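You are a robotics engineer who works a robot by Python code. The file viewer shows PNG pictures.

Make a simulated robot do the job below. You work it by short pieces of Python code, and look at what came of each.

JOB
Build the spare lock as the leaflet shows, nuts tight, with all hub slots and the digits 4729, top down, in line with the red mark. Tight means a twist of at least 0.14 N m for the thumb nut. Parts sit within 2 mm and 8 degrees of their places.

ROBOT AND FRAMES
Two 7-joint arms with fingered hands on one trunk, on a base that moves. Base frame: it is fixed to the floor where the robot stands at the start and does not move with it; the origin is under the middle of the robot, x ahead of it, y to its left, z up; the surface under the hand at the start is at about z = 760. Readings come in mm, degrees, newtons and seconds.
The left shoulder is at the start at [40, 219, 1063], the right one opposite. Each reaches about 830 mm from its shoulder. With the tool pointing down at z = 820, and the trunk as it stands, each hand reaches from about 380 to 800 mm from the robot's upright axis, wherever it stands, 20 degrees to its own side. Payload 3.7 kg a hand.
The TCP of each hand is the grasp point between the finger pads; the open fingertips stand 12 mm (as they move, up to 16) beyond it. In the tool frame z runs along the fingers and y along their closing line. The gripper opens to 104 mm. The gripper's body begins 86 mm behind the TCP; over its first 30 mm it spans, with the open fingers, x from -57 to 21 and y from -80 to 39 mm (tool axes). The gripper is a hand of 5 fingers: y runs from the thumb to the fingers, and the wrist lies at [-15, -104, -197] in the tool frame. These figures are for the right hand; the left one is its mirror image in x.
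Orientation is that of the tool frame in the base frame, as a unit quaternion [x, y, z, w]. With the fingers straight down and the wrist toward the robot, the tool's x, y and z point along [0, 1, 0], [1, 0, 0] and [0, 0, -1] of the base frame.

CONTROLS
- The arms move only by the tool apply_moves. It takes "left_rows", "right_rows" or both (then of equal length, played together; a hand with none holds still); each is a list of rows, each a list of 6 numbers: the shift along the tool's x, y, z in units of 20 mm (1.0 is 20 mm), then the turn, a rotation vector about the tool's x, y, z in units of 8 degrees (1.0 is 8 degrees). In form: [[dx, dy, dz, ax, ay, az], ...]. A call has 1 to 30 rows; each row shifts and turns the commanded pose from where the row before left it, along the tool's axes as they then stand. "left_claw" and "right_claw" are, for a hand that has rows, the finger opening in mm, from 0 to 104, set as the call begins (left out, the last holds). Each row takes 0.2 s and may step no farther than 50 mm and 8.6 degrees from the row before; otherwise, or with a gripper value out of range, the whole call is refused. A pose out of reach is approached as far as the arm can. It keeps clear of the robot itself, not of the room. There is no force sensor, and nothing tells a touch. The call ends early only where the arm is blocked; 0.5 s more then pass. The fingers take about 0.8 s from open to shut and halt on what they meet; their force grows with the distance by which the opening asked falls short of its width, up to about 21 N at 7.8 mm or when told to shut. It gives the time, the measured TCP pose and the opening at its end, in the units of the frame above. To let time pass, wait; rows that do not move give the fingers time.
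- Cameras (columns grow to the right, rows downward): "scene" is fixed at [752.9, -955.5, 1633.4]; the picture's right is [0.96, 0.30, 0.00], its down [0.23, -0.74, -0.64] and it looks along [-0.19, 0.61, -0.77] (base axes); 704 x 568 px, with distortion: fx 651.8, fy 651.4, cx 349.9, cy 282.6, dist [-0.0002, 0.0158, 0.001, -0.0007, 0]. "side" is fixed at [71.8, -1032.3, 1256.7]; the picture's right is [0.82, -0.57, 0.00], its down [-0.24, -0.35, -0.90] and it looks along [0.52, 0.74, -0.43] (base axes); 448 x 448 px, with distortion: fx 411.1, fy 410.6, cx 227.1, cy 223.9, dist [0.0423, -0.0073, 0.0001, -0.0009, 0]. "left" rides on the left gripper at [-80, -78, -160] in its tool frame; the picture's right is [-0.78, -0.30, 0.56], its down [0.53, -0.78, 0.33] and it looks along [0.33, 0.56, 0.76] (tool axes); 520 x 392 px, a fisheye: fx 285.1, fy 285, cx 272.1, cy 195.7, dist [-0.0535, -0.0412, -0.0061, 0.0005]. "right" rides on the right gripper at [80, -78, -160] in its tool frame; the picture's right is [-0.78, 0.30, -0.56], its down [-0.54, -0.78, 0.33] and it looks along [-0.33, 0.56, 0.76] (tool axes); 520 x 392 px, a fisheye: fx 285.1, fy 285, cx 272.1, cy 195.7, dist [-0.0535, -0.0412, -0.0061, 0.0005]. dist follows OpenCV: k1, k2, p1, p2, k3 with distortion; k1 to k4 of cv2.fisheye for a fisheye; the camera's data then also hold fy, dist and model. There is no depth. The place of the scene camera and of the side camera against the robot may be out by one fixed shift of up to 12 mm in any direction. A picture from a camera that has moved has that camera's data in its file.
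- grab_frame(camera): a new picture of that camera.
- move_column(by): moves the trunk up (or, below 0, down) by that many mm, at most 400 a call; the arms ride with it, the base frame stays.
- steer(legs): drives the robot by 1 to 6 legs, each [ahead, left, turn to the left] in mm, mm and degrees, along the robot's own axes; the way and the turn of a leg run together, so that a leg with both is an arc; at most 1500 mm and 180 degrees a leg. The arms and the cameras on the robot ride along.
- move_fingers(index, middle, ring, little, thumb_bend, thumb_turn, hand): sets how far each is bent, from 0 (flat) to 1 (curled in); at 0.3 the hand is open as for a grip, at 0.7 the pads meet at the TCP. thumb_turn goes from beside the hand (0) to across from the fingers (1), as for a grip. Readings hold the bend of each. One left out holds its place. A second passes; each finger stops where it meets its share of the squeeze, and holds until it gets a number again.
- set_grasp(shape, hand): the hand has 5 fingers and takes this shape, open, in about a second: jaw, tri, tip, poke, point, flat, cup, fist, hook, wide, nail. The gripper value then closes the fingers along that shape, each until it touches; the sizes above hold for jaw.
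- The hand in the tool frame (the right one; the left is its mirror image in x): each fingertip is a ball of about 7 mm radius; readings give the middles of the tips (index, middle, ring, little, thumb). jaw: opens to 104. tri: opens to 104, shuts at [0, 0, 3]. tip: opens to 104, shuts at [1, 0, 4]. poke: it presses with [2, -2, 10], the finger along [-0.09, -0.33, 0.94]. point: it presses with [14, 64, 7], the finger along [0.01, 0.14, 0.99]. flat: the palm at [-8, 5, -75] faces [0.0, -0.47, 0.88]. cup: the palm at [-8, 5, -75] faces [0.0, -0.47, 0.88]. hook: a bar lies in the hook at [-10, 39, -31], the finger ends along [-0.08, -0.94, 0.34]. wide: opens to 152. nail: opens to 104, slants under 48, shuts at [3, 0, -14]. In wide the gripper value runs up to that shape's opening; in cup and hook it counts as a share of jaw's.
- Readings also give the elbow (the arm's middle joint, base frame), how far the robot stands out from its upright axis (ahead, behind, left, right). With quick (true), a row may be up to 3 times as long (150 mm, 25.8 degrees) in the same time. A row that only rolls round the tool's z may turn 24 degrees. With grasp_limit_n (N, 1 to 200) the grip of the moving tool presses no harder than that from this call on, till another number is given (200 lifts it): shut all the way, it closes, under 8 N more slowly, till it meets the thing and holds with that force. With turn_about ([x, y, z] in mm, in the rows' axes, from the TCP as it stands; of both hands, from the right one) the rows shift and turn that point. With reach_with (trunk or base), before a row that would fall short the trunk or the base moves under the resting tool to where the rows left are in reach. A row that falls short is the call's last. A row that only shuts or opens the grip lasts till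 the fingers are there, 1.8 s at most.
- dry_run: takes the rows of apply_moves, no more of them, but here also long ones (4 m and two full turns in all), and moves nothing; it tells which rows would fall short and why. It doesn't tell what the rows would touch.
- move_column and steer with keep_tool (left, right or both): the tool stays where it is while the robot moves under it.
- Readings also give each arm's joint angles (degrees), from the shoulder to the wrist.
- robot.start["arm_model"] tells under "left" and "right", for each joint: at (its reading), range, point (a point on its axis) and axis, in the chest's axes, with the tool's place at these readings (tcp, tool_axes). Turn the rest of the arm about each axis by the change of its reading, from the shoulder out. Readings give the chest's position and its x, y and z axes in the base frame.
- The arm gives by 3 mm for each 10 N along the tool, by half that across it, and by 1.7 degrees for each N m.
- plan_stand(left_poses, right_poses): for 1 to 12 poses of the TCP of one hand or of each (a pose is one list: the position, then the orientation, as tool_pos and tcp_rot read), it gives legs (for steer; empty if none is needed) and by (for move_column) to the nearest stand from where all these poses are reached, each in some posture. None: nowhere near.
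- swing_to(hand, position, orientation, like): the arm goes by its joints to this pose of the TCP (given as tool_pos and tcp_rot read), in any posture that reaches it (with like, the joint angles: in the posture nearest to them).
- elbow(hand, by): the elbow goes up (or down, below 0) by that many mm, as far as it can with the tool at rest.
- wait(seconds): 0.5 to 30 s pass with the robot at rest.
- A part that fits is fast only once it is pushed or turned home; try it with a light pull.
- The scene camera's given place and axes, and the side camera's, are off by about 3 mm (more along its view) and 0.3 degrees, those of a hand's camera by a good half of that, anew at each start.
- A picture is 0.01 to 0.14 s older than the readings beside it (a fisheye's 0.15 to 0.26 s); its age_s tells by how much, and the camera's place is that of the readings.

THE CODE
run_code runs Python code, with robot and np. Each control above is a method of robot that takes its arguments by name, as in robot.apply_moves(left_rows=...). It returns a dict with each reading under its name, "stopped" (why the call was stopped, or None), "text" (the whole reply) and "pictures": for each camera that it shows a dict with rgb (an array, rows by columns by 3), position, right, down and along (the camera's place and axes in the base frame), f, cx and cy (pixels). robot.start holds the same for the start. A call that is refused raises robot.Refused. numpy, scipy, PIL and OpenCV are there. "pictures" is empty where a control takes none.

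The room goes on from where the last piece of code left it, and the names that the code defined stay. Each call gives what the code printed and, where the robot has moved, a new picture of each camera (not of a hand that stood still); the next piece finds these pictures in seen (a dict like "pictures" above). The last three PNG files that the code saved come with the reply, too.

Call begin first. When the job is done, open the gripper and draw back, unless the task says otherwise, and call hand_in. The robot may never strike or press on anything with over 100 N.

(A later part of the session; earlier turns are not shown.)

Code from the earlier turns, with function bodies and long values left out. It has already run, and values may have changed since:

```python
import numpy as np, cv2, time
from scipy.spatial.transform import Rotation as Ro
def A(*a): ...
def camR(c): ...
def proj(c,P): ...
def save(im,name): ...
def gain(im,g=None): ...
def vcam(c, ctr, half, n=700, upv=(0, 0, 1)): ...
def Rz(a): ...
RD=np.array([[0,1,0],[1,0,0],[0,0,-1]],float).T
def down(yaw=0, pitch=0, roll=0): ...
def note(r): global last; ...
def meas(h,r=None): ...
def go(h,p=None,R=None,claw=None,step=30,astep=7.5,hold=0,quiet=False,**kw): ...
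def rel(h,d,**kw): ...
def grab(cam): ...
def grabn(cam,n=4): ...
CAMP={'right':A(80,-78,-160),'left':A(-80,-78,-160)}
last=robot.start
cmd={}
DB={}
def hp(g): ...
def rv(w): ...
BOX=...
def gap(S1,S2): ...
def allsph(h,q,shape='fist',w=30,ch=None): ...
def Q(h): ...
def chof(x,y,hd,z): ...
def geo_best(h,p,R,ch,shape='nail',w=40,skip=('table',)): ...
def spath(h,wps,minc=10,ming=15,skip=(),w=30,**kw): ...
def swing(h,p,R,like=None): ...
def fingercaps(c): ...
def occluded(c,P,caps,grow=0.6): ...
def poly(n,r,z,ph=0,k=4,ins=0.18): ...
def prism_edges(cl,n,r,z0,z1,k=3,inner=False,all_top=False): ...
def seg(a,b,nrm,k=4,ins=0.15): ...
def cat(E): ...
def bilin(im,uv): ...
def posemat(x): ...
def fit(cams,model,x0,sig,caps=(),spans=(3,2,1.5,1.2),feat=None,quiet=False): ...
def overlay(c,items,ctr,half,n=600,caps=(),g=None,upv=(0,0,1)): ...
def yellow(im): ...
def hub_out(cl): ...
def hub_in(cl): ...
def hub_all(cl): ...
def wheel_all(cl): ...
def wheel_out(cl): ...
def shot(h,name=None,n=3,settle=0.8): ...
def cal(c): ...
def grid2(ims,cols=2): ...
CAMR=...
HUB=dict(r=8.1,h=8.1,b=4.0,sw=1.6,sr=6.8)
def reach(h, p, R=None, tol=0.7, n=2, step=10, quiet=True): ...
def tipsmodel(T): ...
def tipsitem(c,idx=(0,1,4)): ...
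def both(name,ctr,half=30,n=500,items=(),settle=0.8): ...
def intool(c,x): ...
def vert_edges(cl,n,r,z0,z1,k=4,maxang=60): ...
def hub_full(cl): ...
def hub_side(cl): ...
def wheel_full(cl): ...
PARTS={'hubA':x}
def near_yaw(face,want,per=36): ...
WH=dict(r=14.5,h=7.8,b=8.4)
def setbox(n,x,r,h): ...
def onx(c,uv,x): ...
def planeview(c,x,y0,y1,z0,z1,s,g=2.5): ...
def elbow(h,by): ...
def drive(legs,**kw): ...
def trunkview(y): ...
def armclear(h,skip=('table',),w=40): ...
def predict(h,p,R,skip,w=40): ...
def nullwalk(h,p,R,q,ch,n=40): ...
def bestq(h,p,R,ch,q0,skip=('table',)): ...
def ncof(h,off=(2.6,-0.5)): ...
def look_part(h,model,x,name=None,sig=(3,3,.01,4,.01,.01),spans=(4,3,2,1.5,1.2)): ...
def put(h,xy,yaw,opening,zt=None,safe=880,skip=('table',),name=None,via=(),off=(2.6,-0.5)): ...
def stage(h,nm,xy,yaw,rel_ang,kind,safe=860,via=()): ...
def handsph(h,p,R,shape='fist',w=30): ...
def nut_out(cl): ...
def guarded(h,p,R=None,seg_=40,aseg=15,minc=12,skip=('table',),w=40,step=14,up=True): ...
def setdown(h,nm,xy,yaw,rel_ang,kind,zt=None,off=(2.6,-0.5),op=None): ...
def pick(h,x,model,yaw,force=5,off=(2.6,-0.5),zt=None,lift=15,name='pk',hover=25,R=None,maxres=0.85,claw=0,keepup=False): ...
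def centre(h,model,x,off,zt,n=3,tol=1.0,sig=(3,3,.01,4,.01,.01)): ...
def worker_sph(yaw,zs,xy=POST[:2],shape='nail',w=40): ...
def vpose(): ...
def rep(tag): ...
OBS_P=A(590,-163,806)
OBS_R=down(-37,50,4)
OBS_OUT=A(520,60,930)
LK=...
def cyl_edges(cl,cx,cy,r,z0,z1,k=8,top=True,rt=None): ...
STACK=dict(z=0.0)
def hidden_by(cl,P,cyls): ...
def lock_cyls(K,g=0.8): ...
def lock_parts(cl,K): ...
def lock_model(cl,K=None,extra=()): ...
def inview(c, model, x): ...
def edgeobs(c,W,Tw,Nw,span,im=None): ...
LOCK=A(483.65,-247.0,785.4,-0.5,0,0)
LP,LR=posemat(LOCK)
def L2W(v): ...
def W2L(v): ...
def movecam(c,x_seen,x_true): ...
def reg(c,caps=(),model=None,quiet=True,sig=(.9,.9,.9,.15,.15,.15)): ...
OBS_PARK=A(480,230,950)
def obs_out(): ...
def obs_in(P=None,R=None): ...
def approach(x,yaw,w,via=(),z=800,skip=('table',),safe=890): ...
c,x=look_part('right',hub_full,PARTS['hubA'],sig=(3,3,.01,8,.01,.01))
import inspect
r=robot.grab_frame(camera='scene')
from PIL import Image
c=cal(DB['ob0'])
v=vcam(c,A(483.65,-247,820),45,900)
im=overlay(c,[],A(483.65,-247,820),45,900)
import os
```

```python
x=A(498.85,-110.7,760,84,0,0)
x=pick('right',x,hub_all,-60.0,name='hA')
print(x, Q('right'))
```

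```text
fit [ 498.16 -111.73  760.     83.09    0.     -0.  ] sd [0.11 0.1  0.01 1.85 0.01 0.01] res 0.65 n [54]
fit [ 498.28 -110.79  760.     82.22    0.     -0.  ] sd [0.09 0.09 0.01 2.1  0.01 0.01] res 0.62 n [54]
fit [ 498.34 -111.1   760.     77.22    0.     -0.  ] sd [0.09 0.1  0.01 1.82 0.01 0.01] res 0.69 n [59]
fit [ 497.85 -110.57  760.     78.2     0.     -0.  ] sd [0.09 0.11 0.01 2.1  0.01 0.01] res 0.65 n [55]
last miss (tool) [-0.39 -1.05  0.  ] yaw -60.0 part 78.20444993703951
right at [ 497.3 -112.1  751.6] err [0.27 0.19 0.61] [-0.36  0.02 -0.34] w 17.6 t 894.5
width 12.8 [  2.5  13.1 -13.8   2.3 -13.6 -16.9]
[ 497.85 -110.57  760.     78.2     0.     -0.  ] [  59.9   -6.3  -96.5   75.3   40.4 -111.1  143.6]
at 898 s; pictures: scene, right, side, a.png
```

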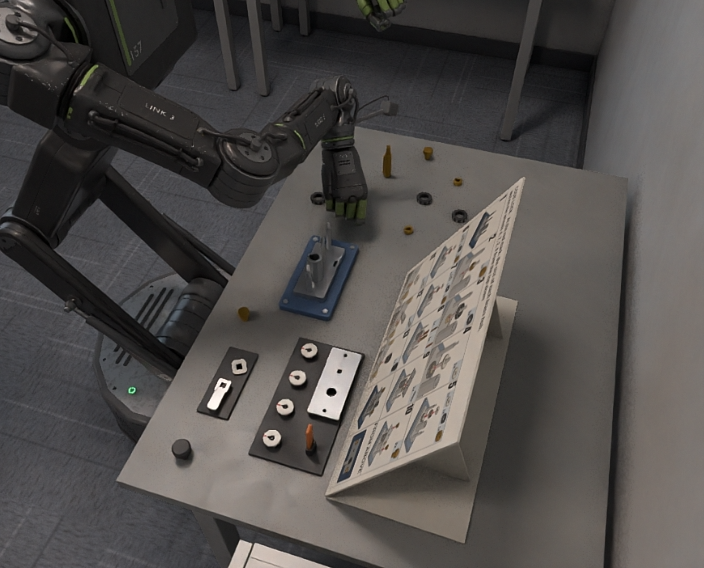

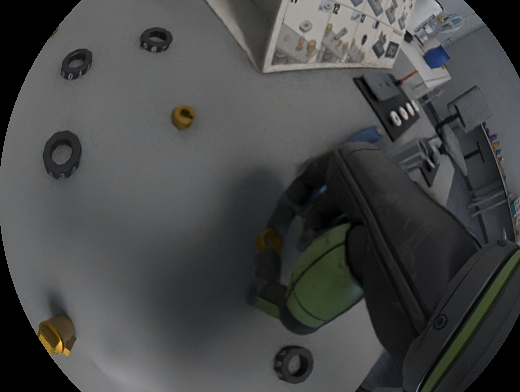

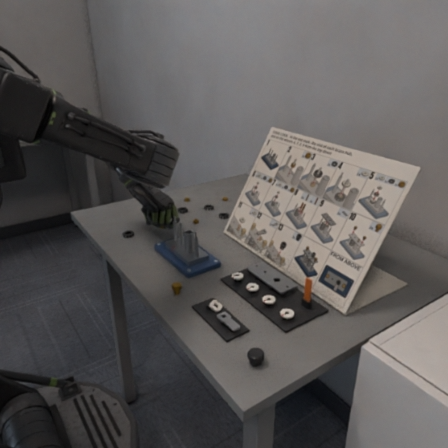

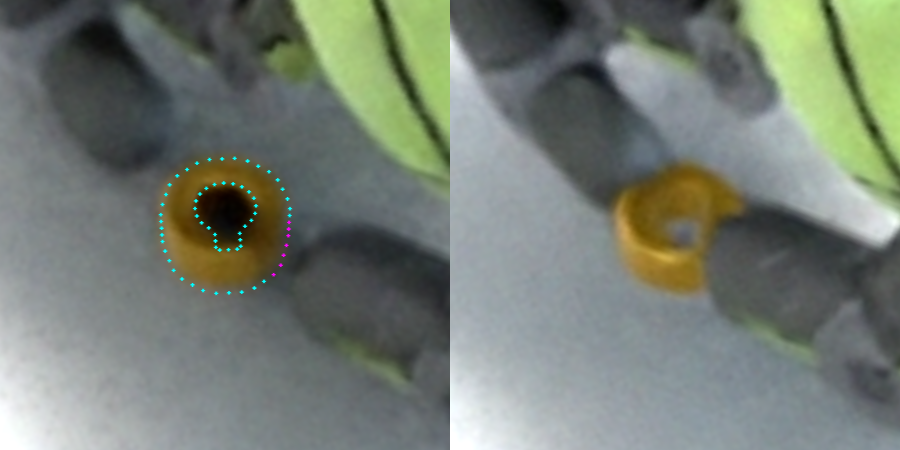

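```python
rel('right',[0,0,40],step=10)
c=cal(shot('right','hA5',n=5))
p,R=c['tool']; x0=A(*(p+R@A(2.6,-.5,-8.2)),-60+143.5,0,0)
x=fit([c],hub_all,x0,[1.5,1.5,1,10,8,8],caps=fingercaps(c)); print(intool(c,x))
save(np.hstack([overlay(c,[],x0[:3]+A(0,0,4),16,600),overlay(c,[(hub_all,x)],x0[:3]+A(0,0,4),16,600,fingercaps(c)),overlay(c,[(hub_all,x0)],x0[:3]+A(0,0,4),16,600,fingercaps(c))]),'a.png')
```

```text
right at [ 497.1 -113.3  804.7] err [ 0.07 -1.01 -1.29] [-0.39  0.13 -0.34] w 12.8 t 899.0
fit [ 499.88 -111.4   812.91   85.99    5.24   -1.58] sd [0.35 0.62 0.79 1.69 1.58 2.34] res 0.53 n [48]
(array([ 2.66,  1.11, -7.62]), array([146.11,   3.95,   4.3 ]))
at 900 s; pictures: scene, right, side, a.png
```

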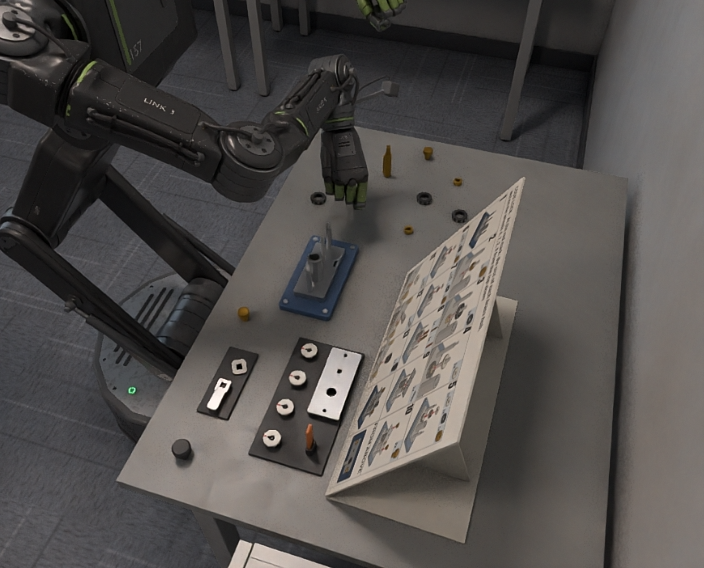

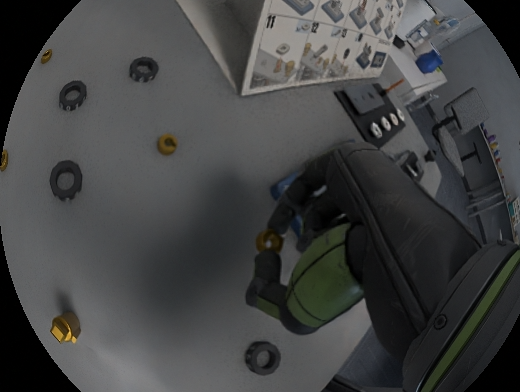

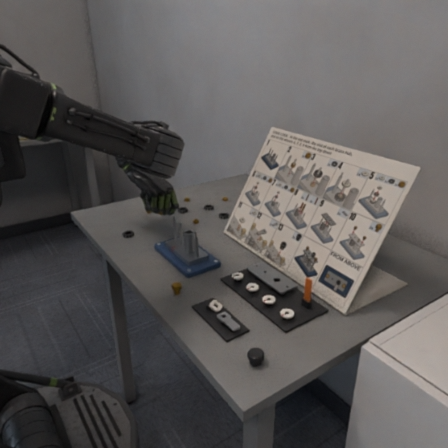

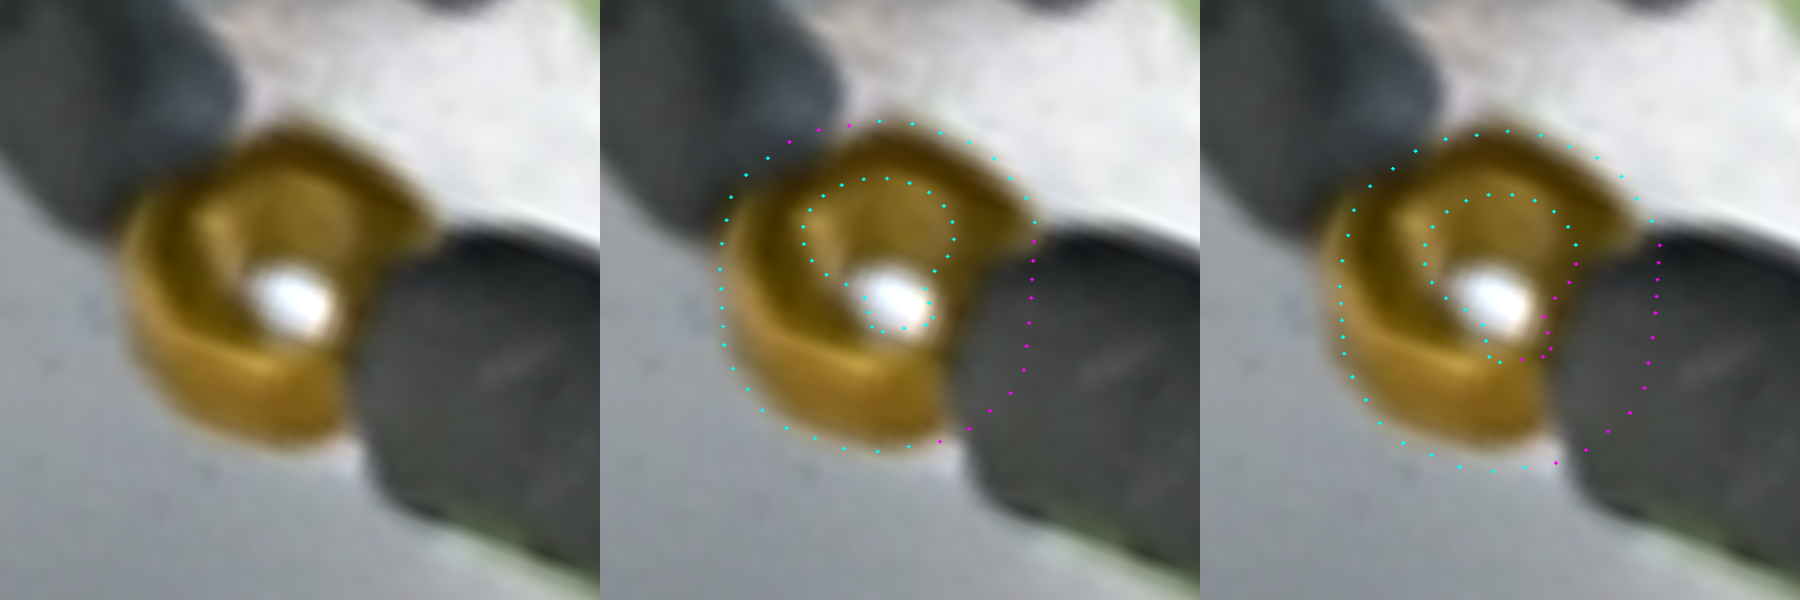

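```python
BOX.pop('hubA',None)
R=down(36); OFFH=A(2.6,0.3,-8.2)
p=A(483.65,-247,875)-R@OFFH
spath('right',[(A(*cmd['right'][0][:2],890),None),(A(490,-200,890),down(-10)),(A(*p[:2],890),R)],step=20,w=14,skip=('table',))
print(Q('right'),last['right_elbow'])
reach('right',p)
obs_in()
print(Q('left'), gap(allsph('right',Q('right'),'nail',13),allsph('left',Q('left'),'fist',0)))
cl_=cal(shot('left','i0l')); cr=cal(shot('right','i0r'))
cl2=reg(cl_,quiet=False); cr2=reg(cr,caps=fingercaps(cr),quiet=False)
save(np.hstack([overlay(cl2,[(lock_model,LOCK)],A(483.65,-247,845),45,800),overlay(cr2,[(lock_model,LOCK)],A(483.65,-247,835),55,800,fingercaps(cr2))]),'a.png')
```

```text
clear 43 lock, gap 189; every row is in reach
right at [ 483.6 -250.6  890.7] err [-1.34 -1.32  0.7 ] [ 0.1  0.2 -0. ] w 11.7 t 903.9
[ 101.5   44.7 -124.7  127.8   40.8  -44.    70.7] [354.1, -580.5, 1218.2]
[  4.9  11.6 -32.6  91.6  41.1  -2.5 -31.5] 56.86474817685209
reg left [-0.77  1.49  0.94 -0.02 -0.03 -0.01] res 0.48
reg right [ 0.64  0.53 -0.21  0.07  0.   -0.04] res 0.51
at 914 s; pictures: scene, right, left, side, a.png
```

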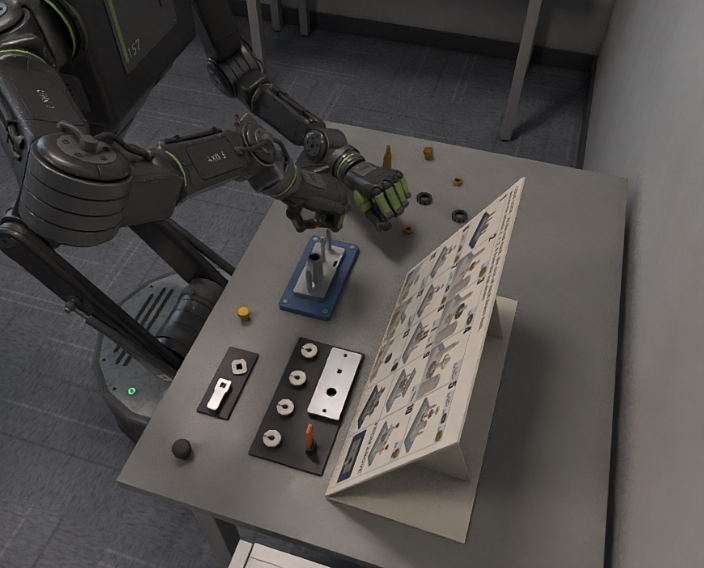

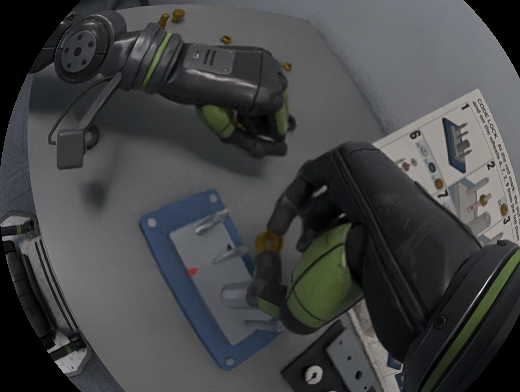

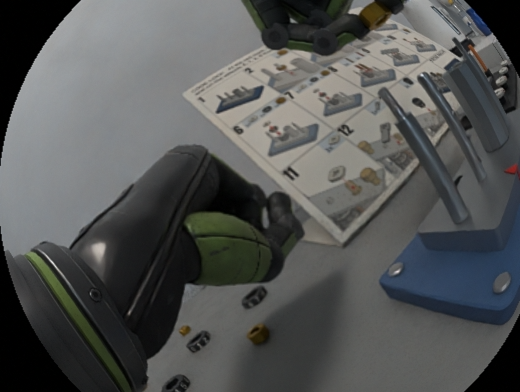

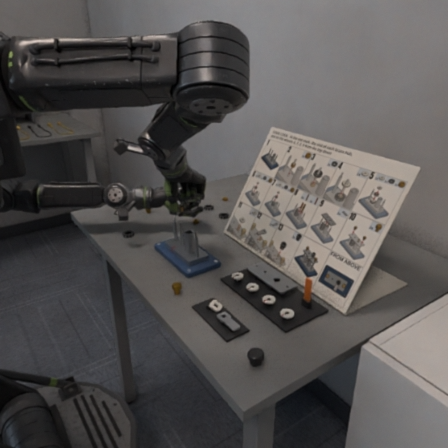

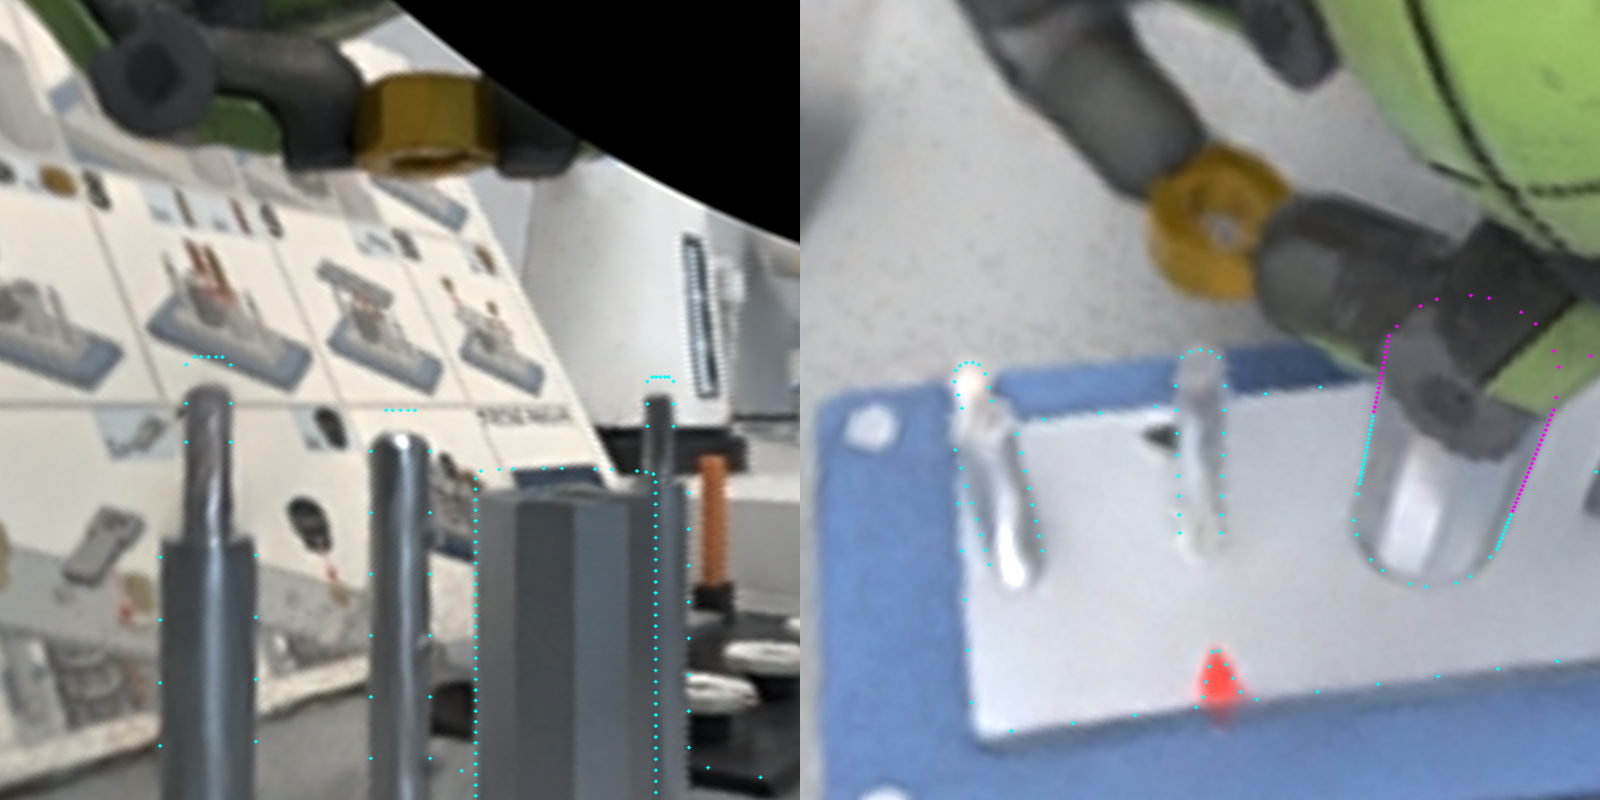

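```python
def edge_score(c,model,x,caps=()):
    p,R=posemat(x); P,T,N=cat(model(R.T@(c['position']-p))); W=p+P@R.T; k=~occluded(c,W,caps); W,T=W[k],T[k]
    uv=proj(c,W); t=proj(c,W+0.1*T@R.T)-uv; t/=np.linalg.norm(t,axis=1,keepdims=True)+1e-9; nn=np.stack([-t[:,1],t[:,0]],1)
    im=np.log(c['rgb'].astype(np.float32)+15)
    g=bilin(im,(uv+nn*0.8)[:,None])[:,0]-bilin(im,(uv-nn*0.8)[:,None])[:,0]
    return np.mean(np.sqrt(np.linalg.norm(g,axis=1)))
def reg(c,caps=(),model=None,quiet=True,sig=(1.2,1.2,1.2,.15,.15,.15),starts=None):
    model=model or lock_model; m=inview(c,model,LOCK); best=None
    for dz in (starts or ((0,-1.5,1.5,-3) if c['hand']=='left' else (0,))):
        x=fit([c],m,LOCK+A(0,0,dz,0,0,0),sig,caps=caps,spans=(3.5,2,1.5,1.2),quiet=True); s=edge_score(c,m,x,caps)
        if best is None or s>best[0]: best=(s,x,fit.res)
    s,x,res=best
    if not quiet or res>0.62: print('reg',c['hand'],(x-LOCK),'res %.2f score %.3f'%(res,s))
    reg.x=x
    return movecam(c,x,LOCK)
cl2=reg(cl_,quiet=False)
save(np.hstack([overlay(cl2,[(lock_model,LOCK)],A(483.65,-247,825),55,900),overlay(cl_,[(lock_model,LOCK)],A(483.65,-247,825),55,900)]),'a.png')
```

```text
reg left [-1.3   2.27 -1.78  0.19  0.09  0.02] res 0.46 score 0.663
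at 914 s; pictures: a.png
```

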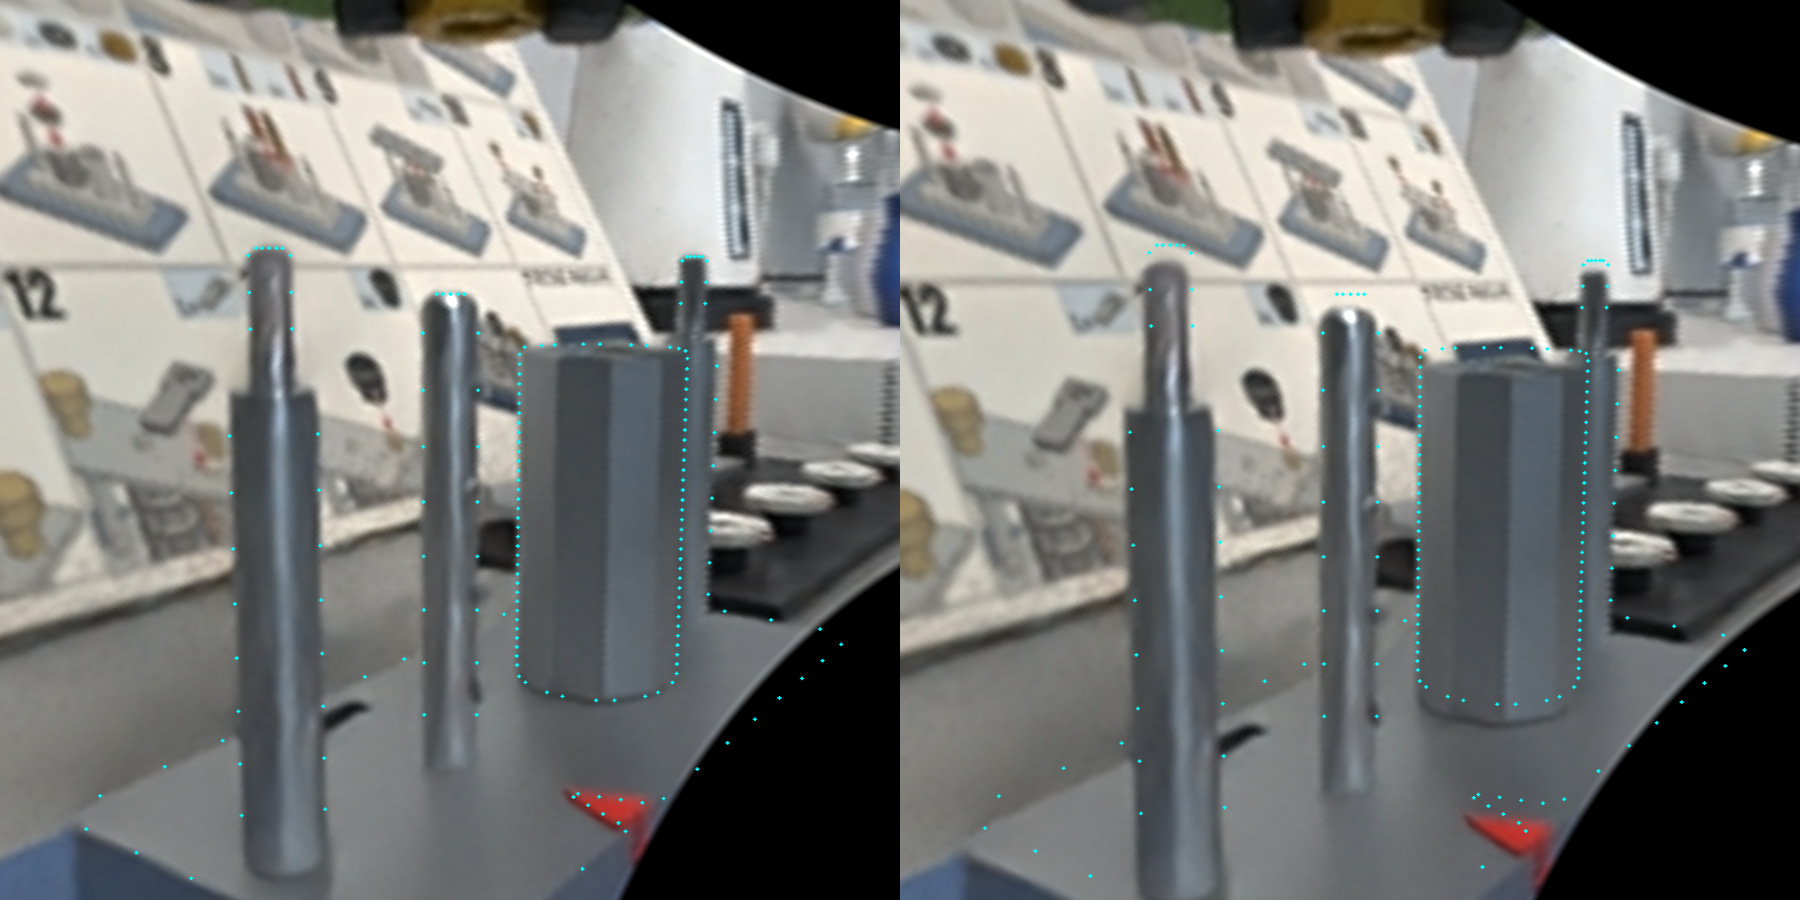

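```python
POSTXY=LOCK[:2].copy(); PTOP=845.4
def both(name=None,n=3,settle=0.8):
    cr=cal(shot('right',name and name+'r',n=n,settle=settle)); cl=cal(shot('left',name and name+'l',n=n,settle=0.5)); return cr,cl
def seepart(model_r,model_l,inh,name=None,sig=(1,1,1,4,3,3),half=20,h=8.1,spans=(3,2,1.5,1.2),show=True,extra=None):
    cr,cl=both(name)
    cr=reg(cr,caps=fingercaps(cr)+partcaps(cr,inh,model_r)); rx=reg.x-LOCK
    caps=fingercaps(cr)
    cl=reg(cl,caps=caps+partcaps(cr,inh,model_r)); lx=reg.x-LOCK
    p,R=cr['tool']; x0=fromtool(cr,inh)
    def m(c_): return (model_r if c_[2]>60 else model_l)(c_)
    x=fit([cr,cl],m,x0,sig,caps=caps,spans=spans,quiet=True)
    it=intool(cr,x)
    print('regR',rx[:3],'regL',lx[:3]); print('part rel post',x[:3]-A(*POSTXY,0),'az %.1f tilt'%x[3],x[4:],'res %.2f'%fit.res,'| in tool',it[0],it[1])
    if show:
        ctr=x[:3]+A(0,0,0)
        ims=[overlay(cl,[(model_l,x),(lock_model,LOCK,(255,255,0))],ctr,half,600,caps),overlay(cr,[(model_r,x),(lock_model,LOCK,(255,255,0))],ctr,half,600,caps),overlay(cl,[],ctr,half,600)]
        save(np.hstack(ims),'a.png')
    seepart.c=(cr,cl)
    return x,it
def fromtool(c,inh):
    tp,tR=c['tool']; M=Ro.from_euler('zyx',inh[1],degrees=True).as_matrix(); R=tR@RD.T@M
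    z=R[:,2]; ax=np.cross([0,0,1],z); t=np.degrees(np.arcsin(np.linalg.norm(ax)))*ax/(np.linalg.norm(ax)+1e-12); R0=rv(t).T@R
    return A(*(tp+tR@inh[0]),np.degrees(np.arctan2(R0[1,0],R0[0,0]))%360,t[0],t[1])
def partcaps(c,inh,model):
    x=fromtool(c,inh); r=15.5 if 'wheel' in model.__name__ else (13.5 if 'spacer' in model.__name__ else 9.5)
    return [(x[:3]+A(0,0,3),x[:3]+A(0,0,5),r)]
inh=(A(2.6,0.3,-8.2),A(143.5,0,0))
print(fromtool(cr,inh), intool(cr,fromtool(cr,inh)))
rel('right',[0,0,-20],step=7)
x,it=seepart(hub_all,hub_side,inh,'i1',sig=(1.5,1.5,1.5,5,4,4))
```

```text
[ 484.17 -249.02  874.11  179.23    0.03    0.3 ] (array([ 2.6,  0.3, -8.2]), array([143.5,  -0. ,  -0. ]))
right at [ 484.3 -248.9  846.6] err [-0.54 -0.04 -0.77] [ 0.    0.26 -0.26] w 11.7 t 915.8
regR [-0.08  0.46  0.98] regL [-1.33  2.36 -1.84]
part rel post [ -2.49  -0.27 854.2 ] az 176.2 tilt [-1.35  0.17] res 0.52 | in tool [ 3.67 -1.24 -8.57] [140.36   0.79  -1.12]
at 917 s; pictures: scene, right, side, a.png
```

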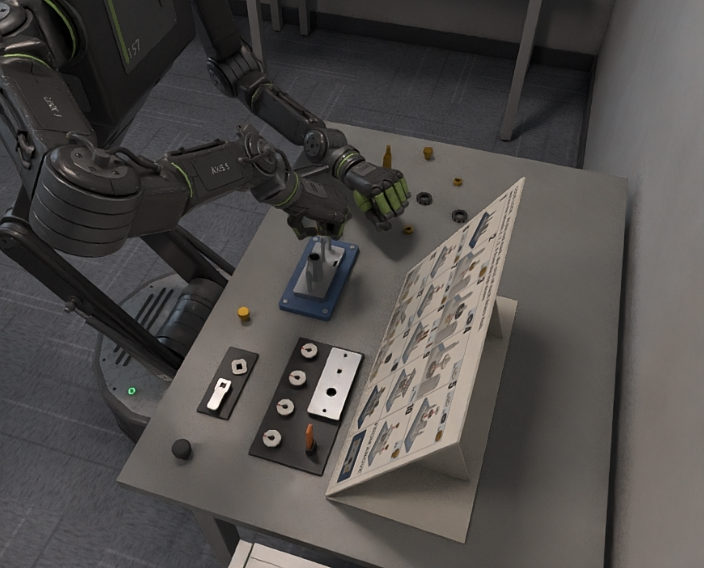

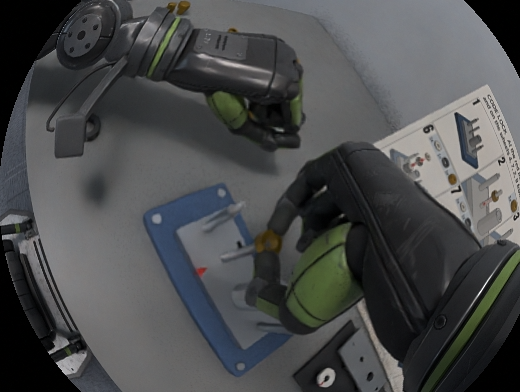

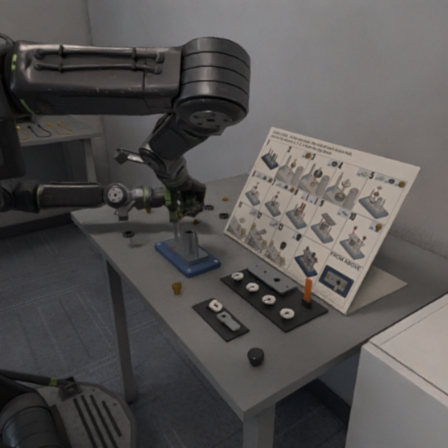

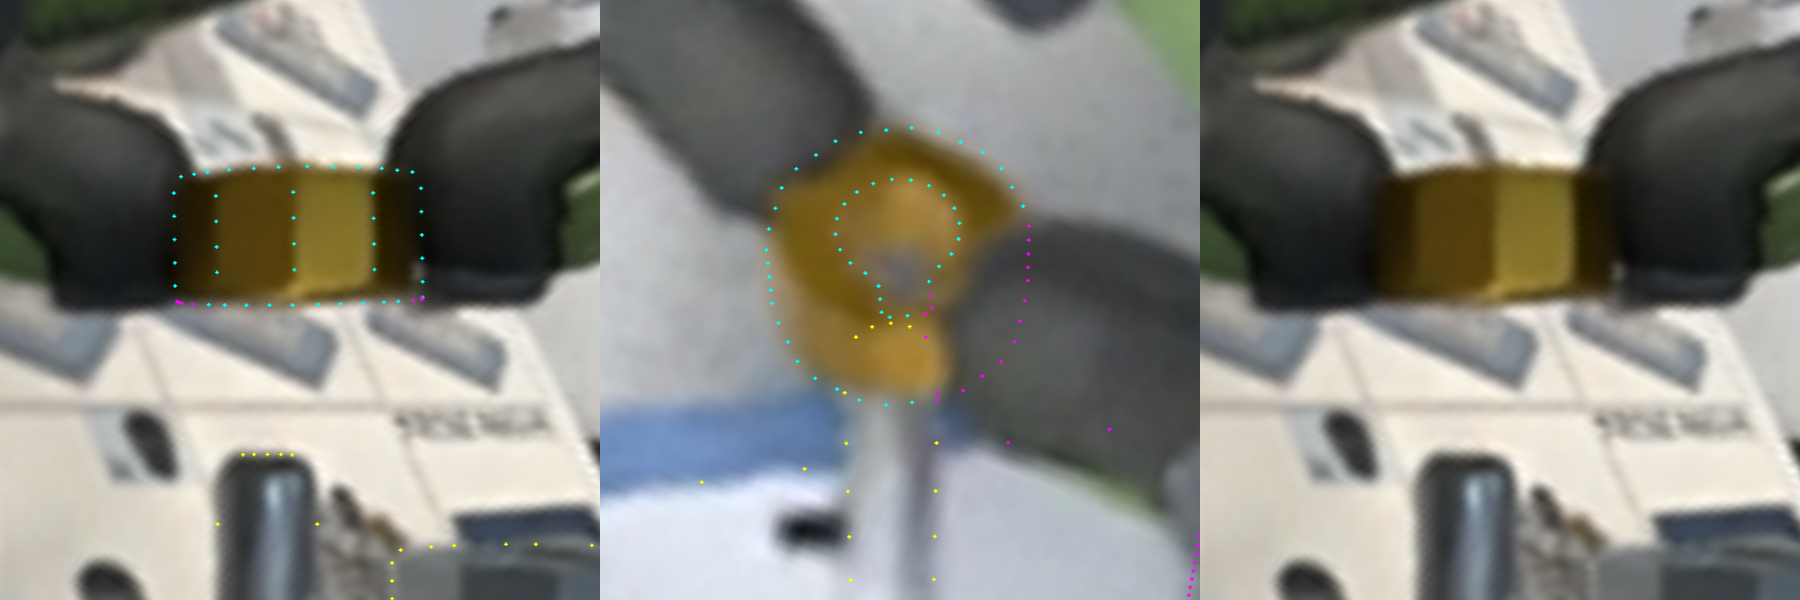

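```python
def nudge(h,d,dyaw=0,about=None,tilt=(0,0),step=3,**kw):
    p,R=cmd[h]; D=rv(A(tilt[0],tilt[1],0))@Rz(dyaw); o=R@(A(2.6,-.5,-8.2) if about is None else A(about))
    return go(h,p+o+A(d)-D@o,D@R,step=step,quiet=True,**kw)
inh=it
nudge('right',[2.4,0.3,-5.5],2.5)
x,it=seepart(hub_all,hub_side,inh,'i2')
```

```text
regR [ 0.84  0.83 -0.04] regL [-1.31  2.32 -1.74]
part rel post [ -1.52   0.41 850.87] az 176.8 tilt [ 1.55 -0.35] res 0.52 | in tool [ 3.57 -0.3  -8.01] [138.32  -1.5    0.6 ]
at 919 s; pictures: scene, right, side, a.png
```

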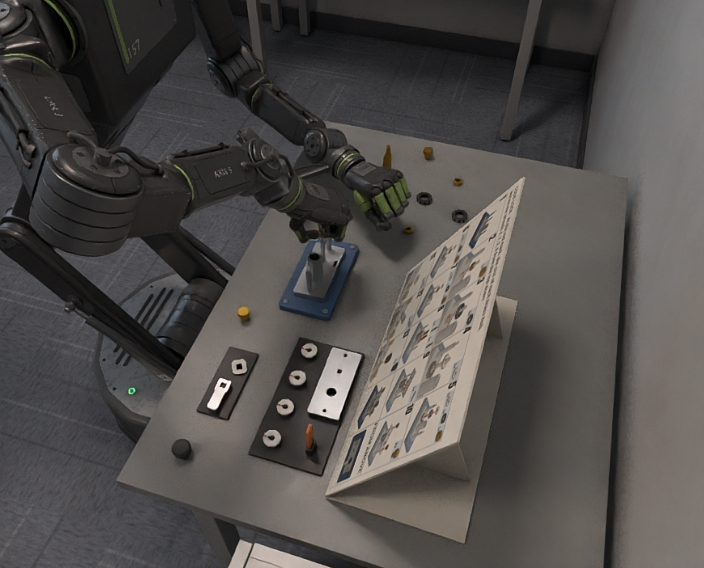

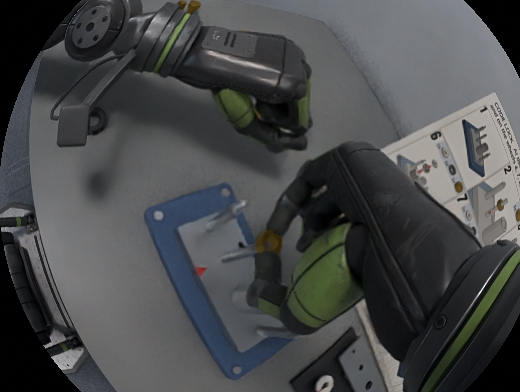

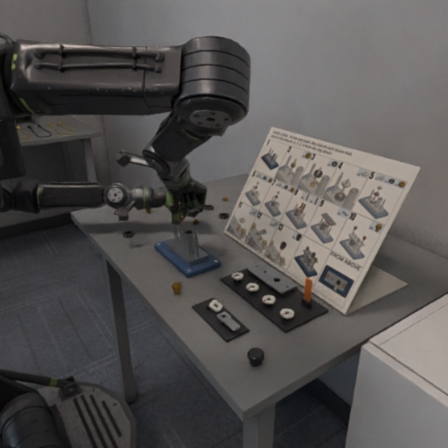

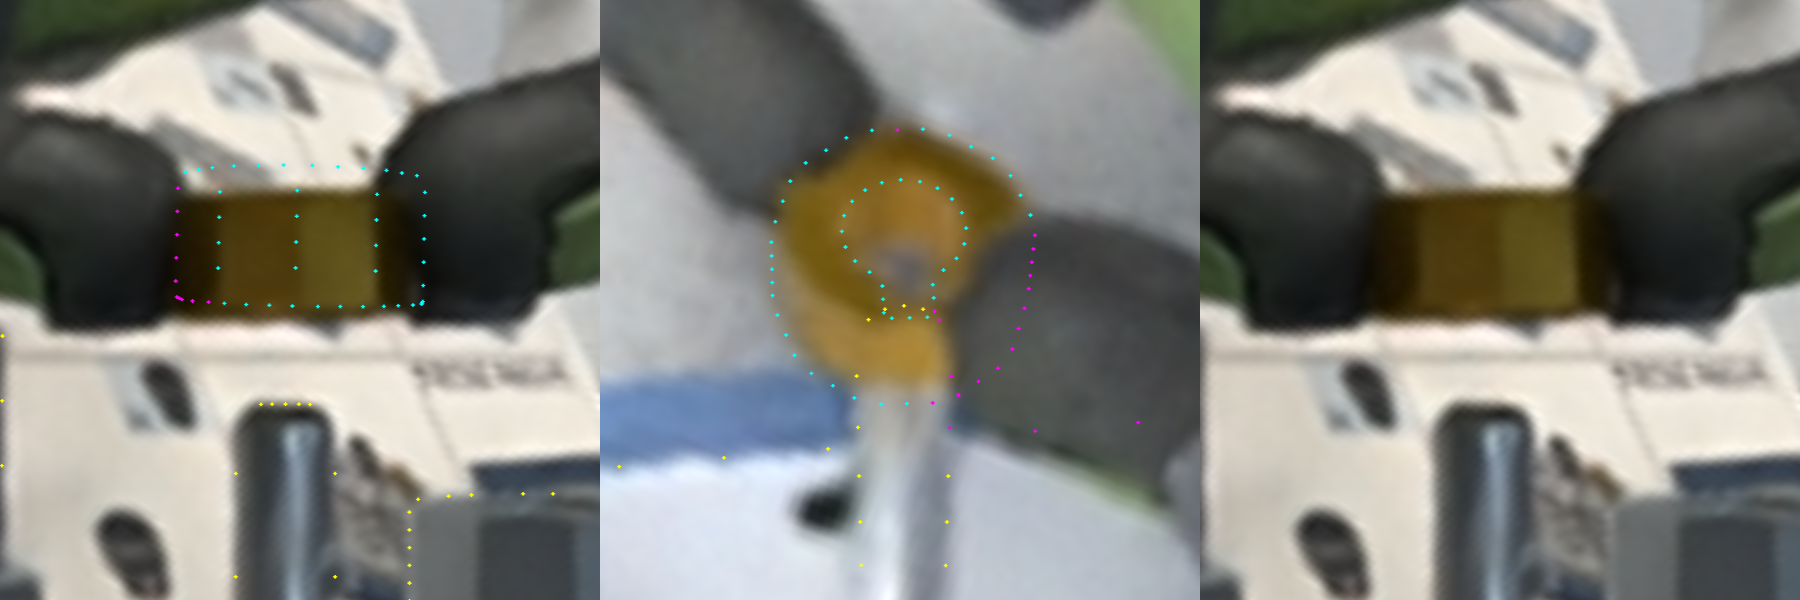

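```python
def seepart(model_r,model_l,inh,name=None,sig=(1,1,1,3,2,2),half=20,spans=(3,2,1.5,1.2),show=True,feat=None,outl=None,h=8):
    cr,cl=both(name)
    cr=reg(cr,caps=fingercaps(cr)+partcaps(cr,inh,model_r)); rx=reg.x-LOCK
    caps=fingercaps(cr)
    cl=reg(cl,caps=caps+partcaps(cr,inh,model_r)); lx=reg.x-LOCK
    p,R=cr['tool']; x0=fromtool(cr,inh)
    def m(c_): return (model_r if c_[2]>60 else model_l)(c_)
    if feat is not None:
        x0=fit([cr,cl],outl,x0,(1.5,1.5,1.5,.5,.5,.5),caps=caps,spans=(5,3,2),feat=feat,quiet=True); spans=(1.5,1.2,1.2)
    x=fit([cr,cl],m,x0,sig,caps=caps,spans=spans,quiet=True)
    it=intool(cr,x)
    print('regR',rx[:3],'regL',lx[:3],'meas',meas('right')[0],'cmd',cmd['right'][0],'w',last['right_width']); print('part rel post',x[:3]-A(*POSTXY,0),'az %.1f tilt'%x[3],x[4:],'res %.2f'%fit.res,'| in tool',it[0],it[1])
    if show:
        ctr=x[:3]+A(0,0,0)
        ims=[overlay(cl,[(model_l,x),(lock_model,LOCK,(255,255,0))],ctr,half,600,caps),overlay(cr,[(model_r,x),(lock_model,LOCK,(255,255,0))],ctr,half,600,caps),overlay(cl,[],ctr,half,600)]
        save(np.hstack(ims),'a.png')
    seepart.c=(cr,cl)
    return x,it
def seehub(name,**kw): return seepart(hub_all,hub_side,inh,name,feat=yellow,outl=hub_out,**kw)
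inh=(A(3.5,-0.7,-8.2),A(141,0,0))
nudge('right',[1.3,-0.2,-3.2])
x,it=seehub('i3')
```

```text
regR [ 0.43 -1.08  0.66] regL [-1.24  2.17 -1.88] meas [ 489.2 -250.   838.6] cmd [ 488.62 -248.67  838.67] w 11.5
part rel post [  0.26  -0.46 845.75] az 179.4 tilt [0.51 0.92] res 0.48 | in tool [ 4.18 -2.95 -7.77] [140.97   0.09   0.68]
at 921 s; pictures: scene, right, side, a.png
```

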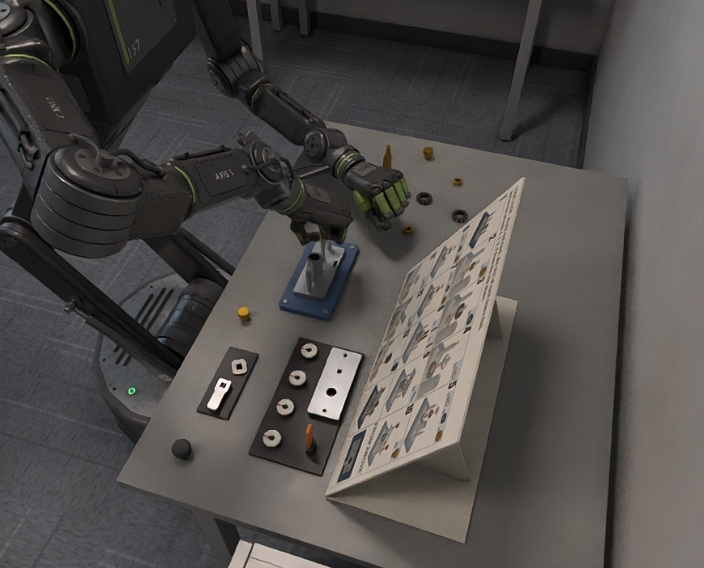

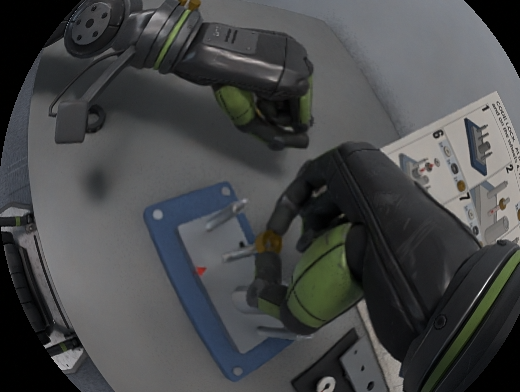

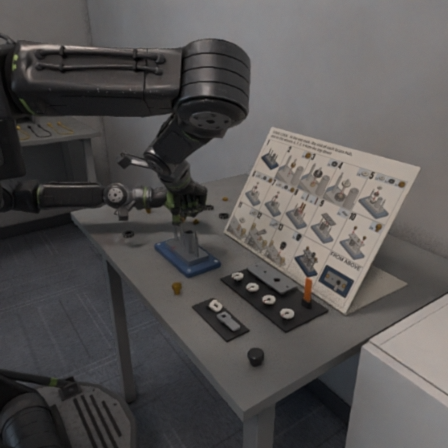

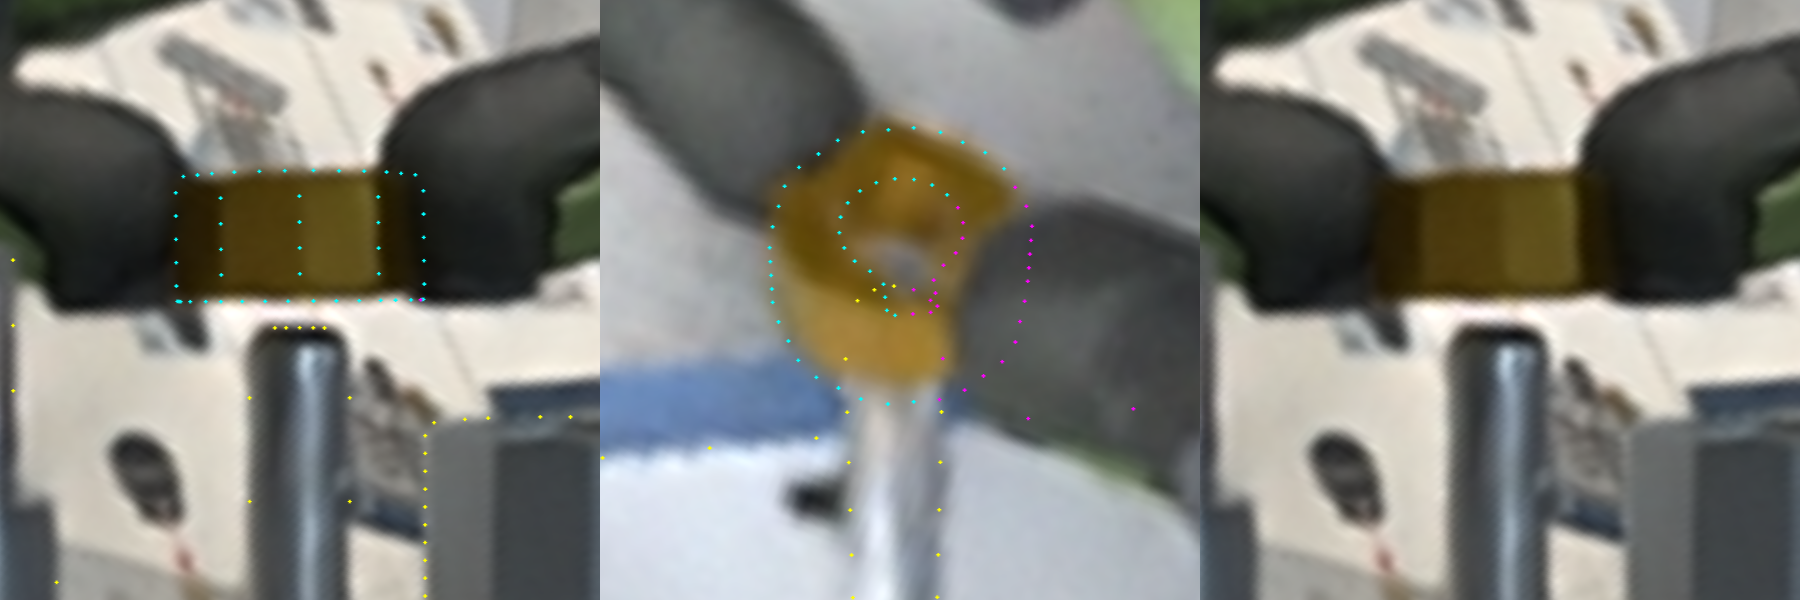

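```python
for n in ['hA5','i0r','i1r','i2r','i3r']:
    c=DB[n]; y=yellow(c['rgb'].astype(np.float32))[225:258,250:288]; w=(y-40).clip(0); yy,xx=np.mgrid[225:258,250:288]
    print(n,c['tool'][1].T@(c['position']-c['tool'][0]),(w*xx).sum()/w.sum(),(w*yy).sum()/w.sum(),c['tips'][[0,4]].ravel())
for i in range(4):
    r=note(robot.wait(seconds=0.5)); c=grab('right'); print(meas('right')[0],c['position'], c['position']-meas('right')[1]@CAMP['right'])
print([k for k in robot.grab_frame(camera='right').keys()])
```

```text
hA5 [  79.26  -76.34 -160.3 ] 268.09105197021927 240.1262252209315 [  2.5  13.1 -13.8   2.3 -13.6 -16.9]
i0r [  80.87  -77.51 -161.22] 269.2418185860007 240.9173224664485 [  3.2  13.  -13.9   2.1 -14.4 -14.8]
i1r [  80.32  -77.6  -161.17] 268.9959941164153 240.38664131229524 [  3.6  11.1 -13.9   3.  -14.  -15.4]
i2r [  79.18  -76.04 -159.52] 269.8663634078965 240.38908570313058 [  3.6  11.1 -13.9   3.  -14.  -15.4]
i3r [  80.62  -78.78 -160.44] 269.88072270843634 241.0178070107196 [  3.6  11.1 -13.9   2.5 -14.  -15.8]
[ 489.2 -250.   838.6] [ 378.6 -235.9  999.9] [ 488.16 -249.57  838.99]
[ 489.2 -250.   838.6] [ 378.6 -235.9  999.9] [ 488.16 -249.57  838.99]
[ 489.2 -250.   838.6] [ 378.6 -235.9  999.9] [ 488.16 -249.57  838.99]
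[ 489.2 -250.   838.6] [ 378.6 -235.9  999.9] [ 488.16 -249.57  838.99]
['stopped', 'text', 'taken', 'pictures']
at 923 s; pictures: scene, side
```

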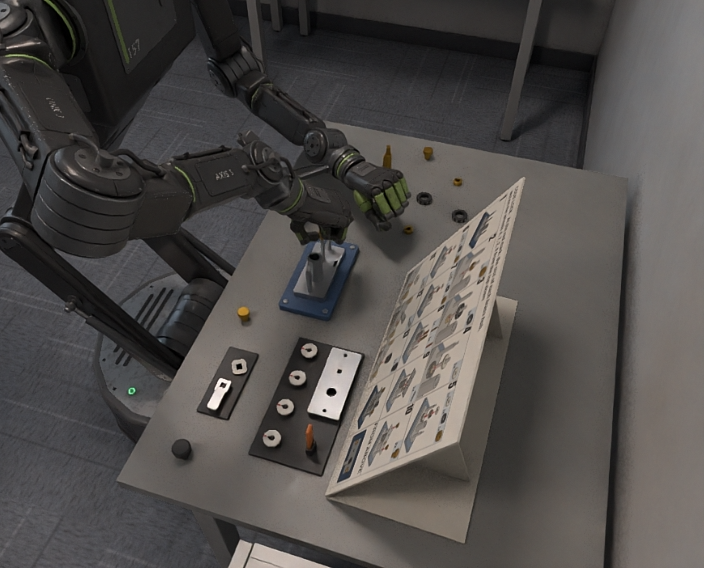

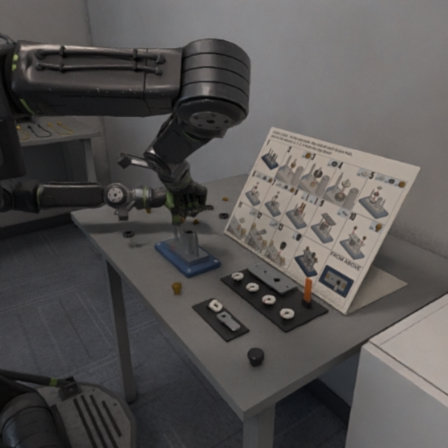

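```python
def shot(h,name=None,n=3,settle=0.8):
    note(robot.wait(seconds=settle))
    c=grabn(h,n); c['hand']=h; c['tips']=A(last[h+'_fingertips']); c['shape']=last[h+'_shape']
    Rc=camR(c).T@CAMR[h].T; pm,Rm=meas(h)
    R=Rc@Ro.from_rotvec(0.5*Ro.from_matrix(Rc.T@Rm).as_rotvec()).as_matrix()
    p=0.5*(pm+A(c['position'])-R@CAMP[h]); M=R@CAMR[h]
    c.update(position=p+R@CAMP[h],right=M[:,0],down=M[:,1],along=M[:,2]); c['tool']=(p,R)
    if name: DB[name]=c
    return c
c=shot('right'); c0=grab('right'); print(c['right']-c0['right'],c['along']-c0['along'],c['position']-c0['position'])
PTOP=843.9
inh=(A(3.6,-1.3,-8.0),A(141,0,0))
nudge('right',[0,0.3,-5],step=1.7)
x,it=seehub('i4')
```

```text
[ 0.  0. -0.] [-0.  0. -0.] [ 0.51 -0.11 -0.21]
regR [ 0.83 -0.7  -0.62] regL [-1.69  2.04 -1.96] meas [ 488.8 -249.6  834.2] cmd [ 488.62 -248.37  833.67] w 11.5
part rel post [  0.7   -0.01 841.25] az 183.3 tilt [-0.93  0.73] res 0.53 | in tool [ 3.31 -1.69 -6.5 ] [144.77   0.77  -0.67]
at 926 s; pictures: scene, right, side, a.png
```

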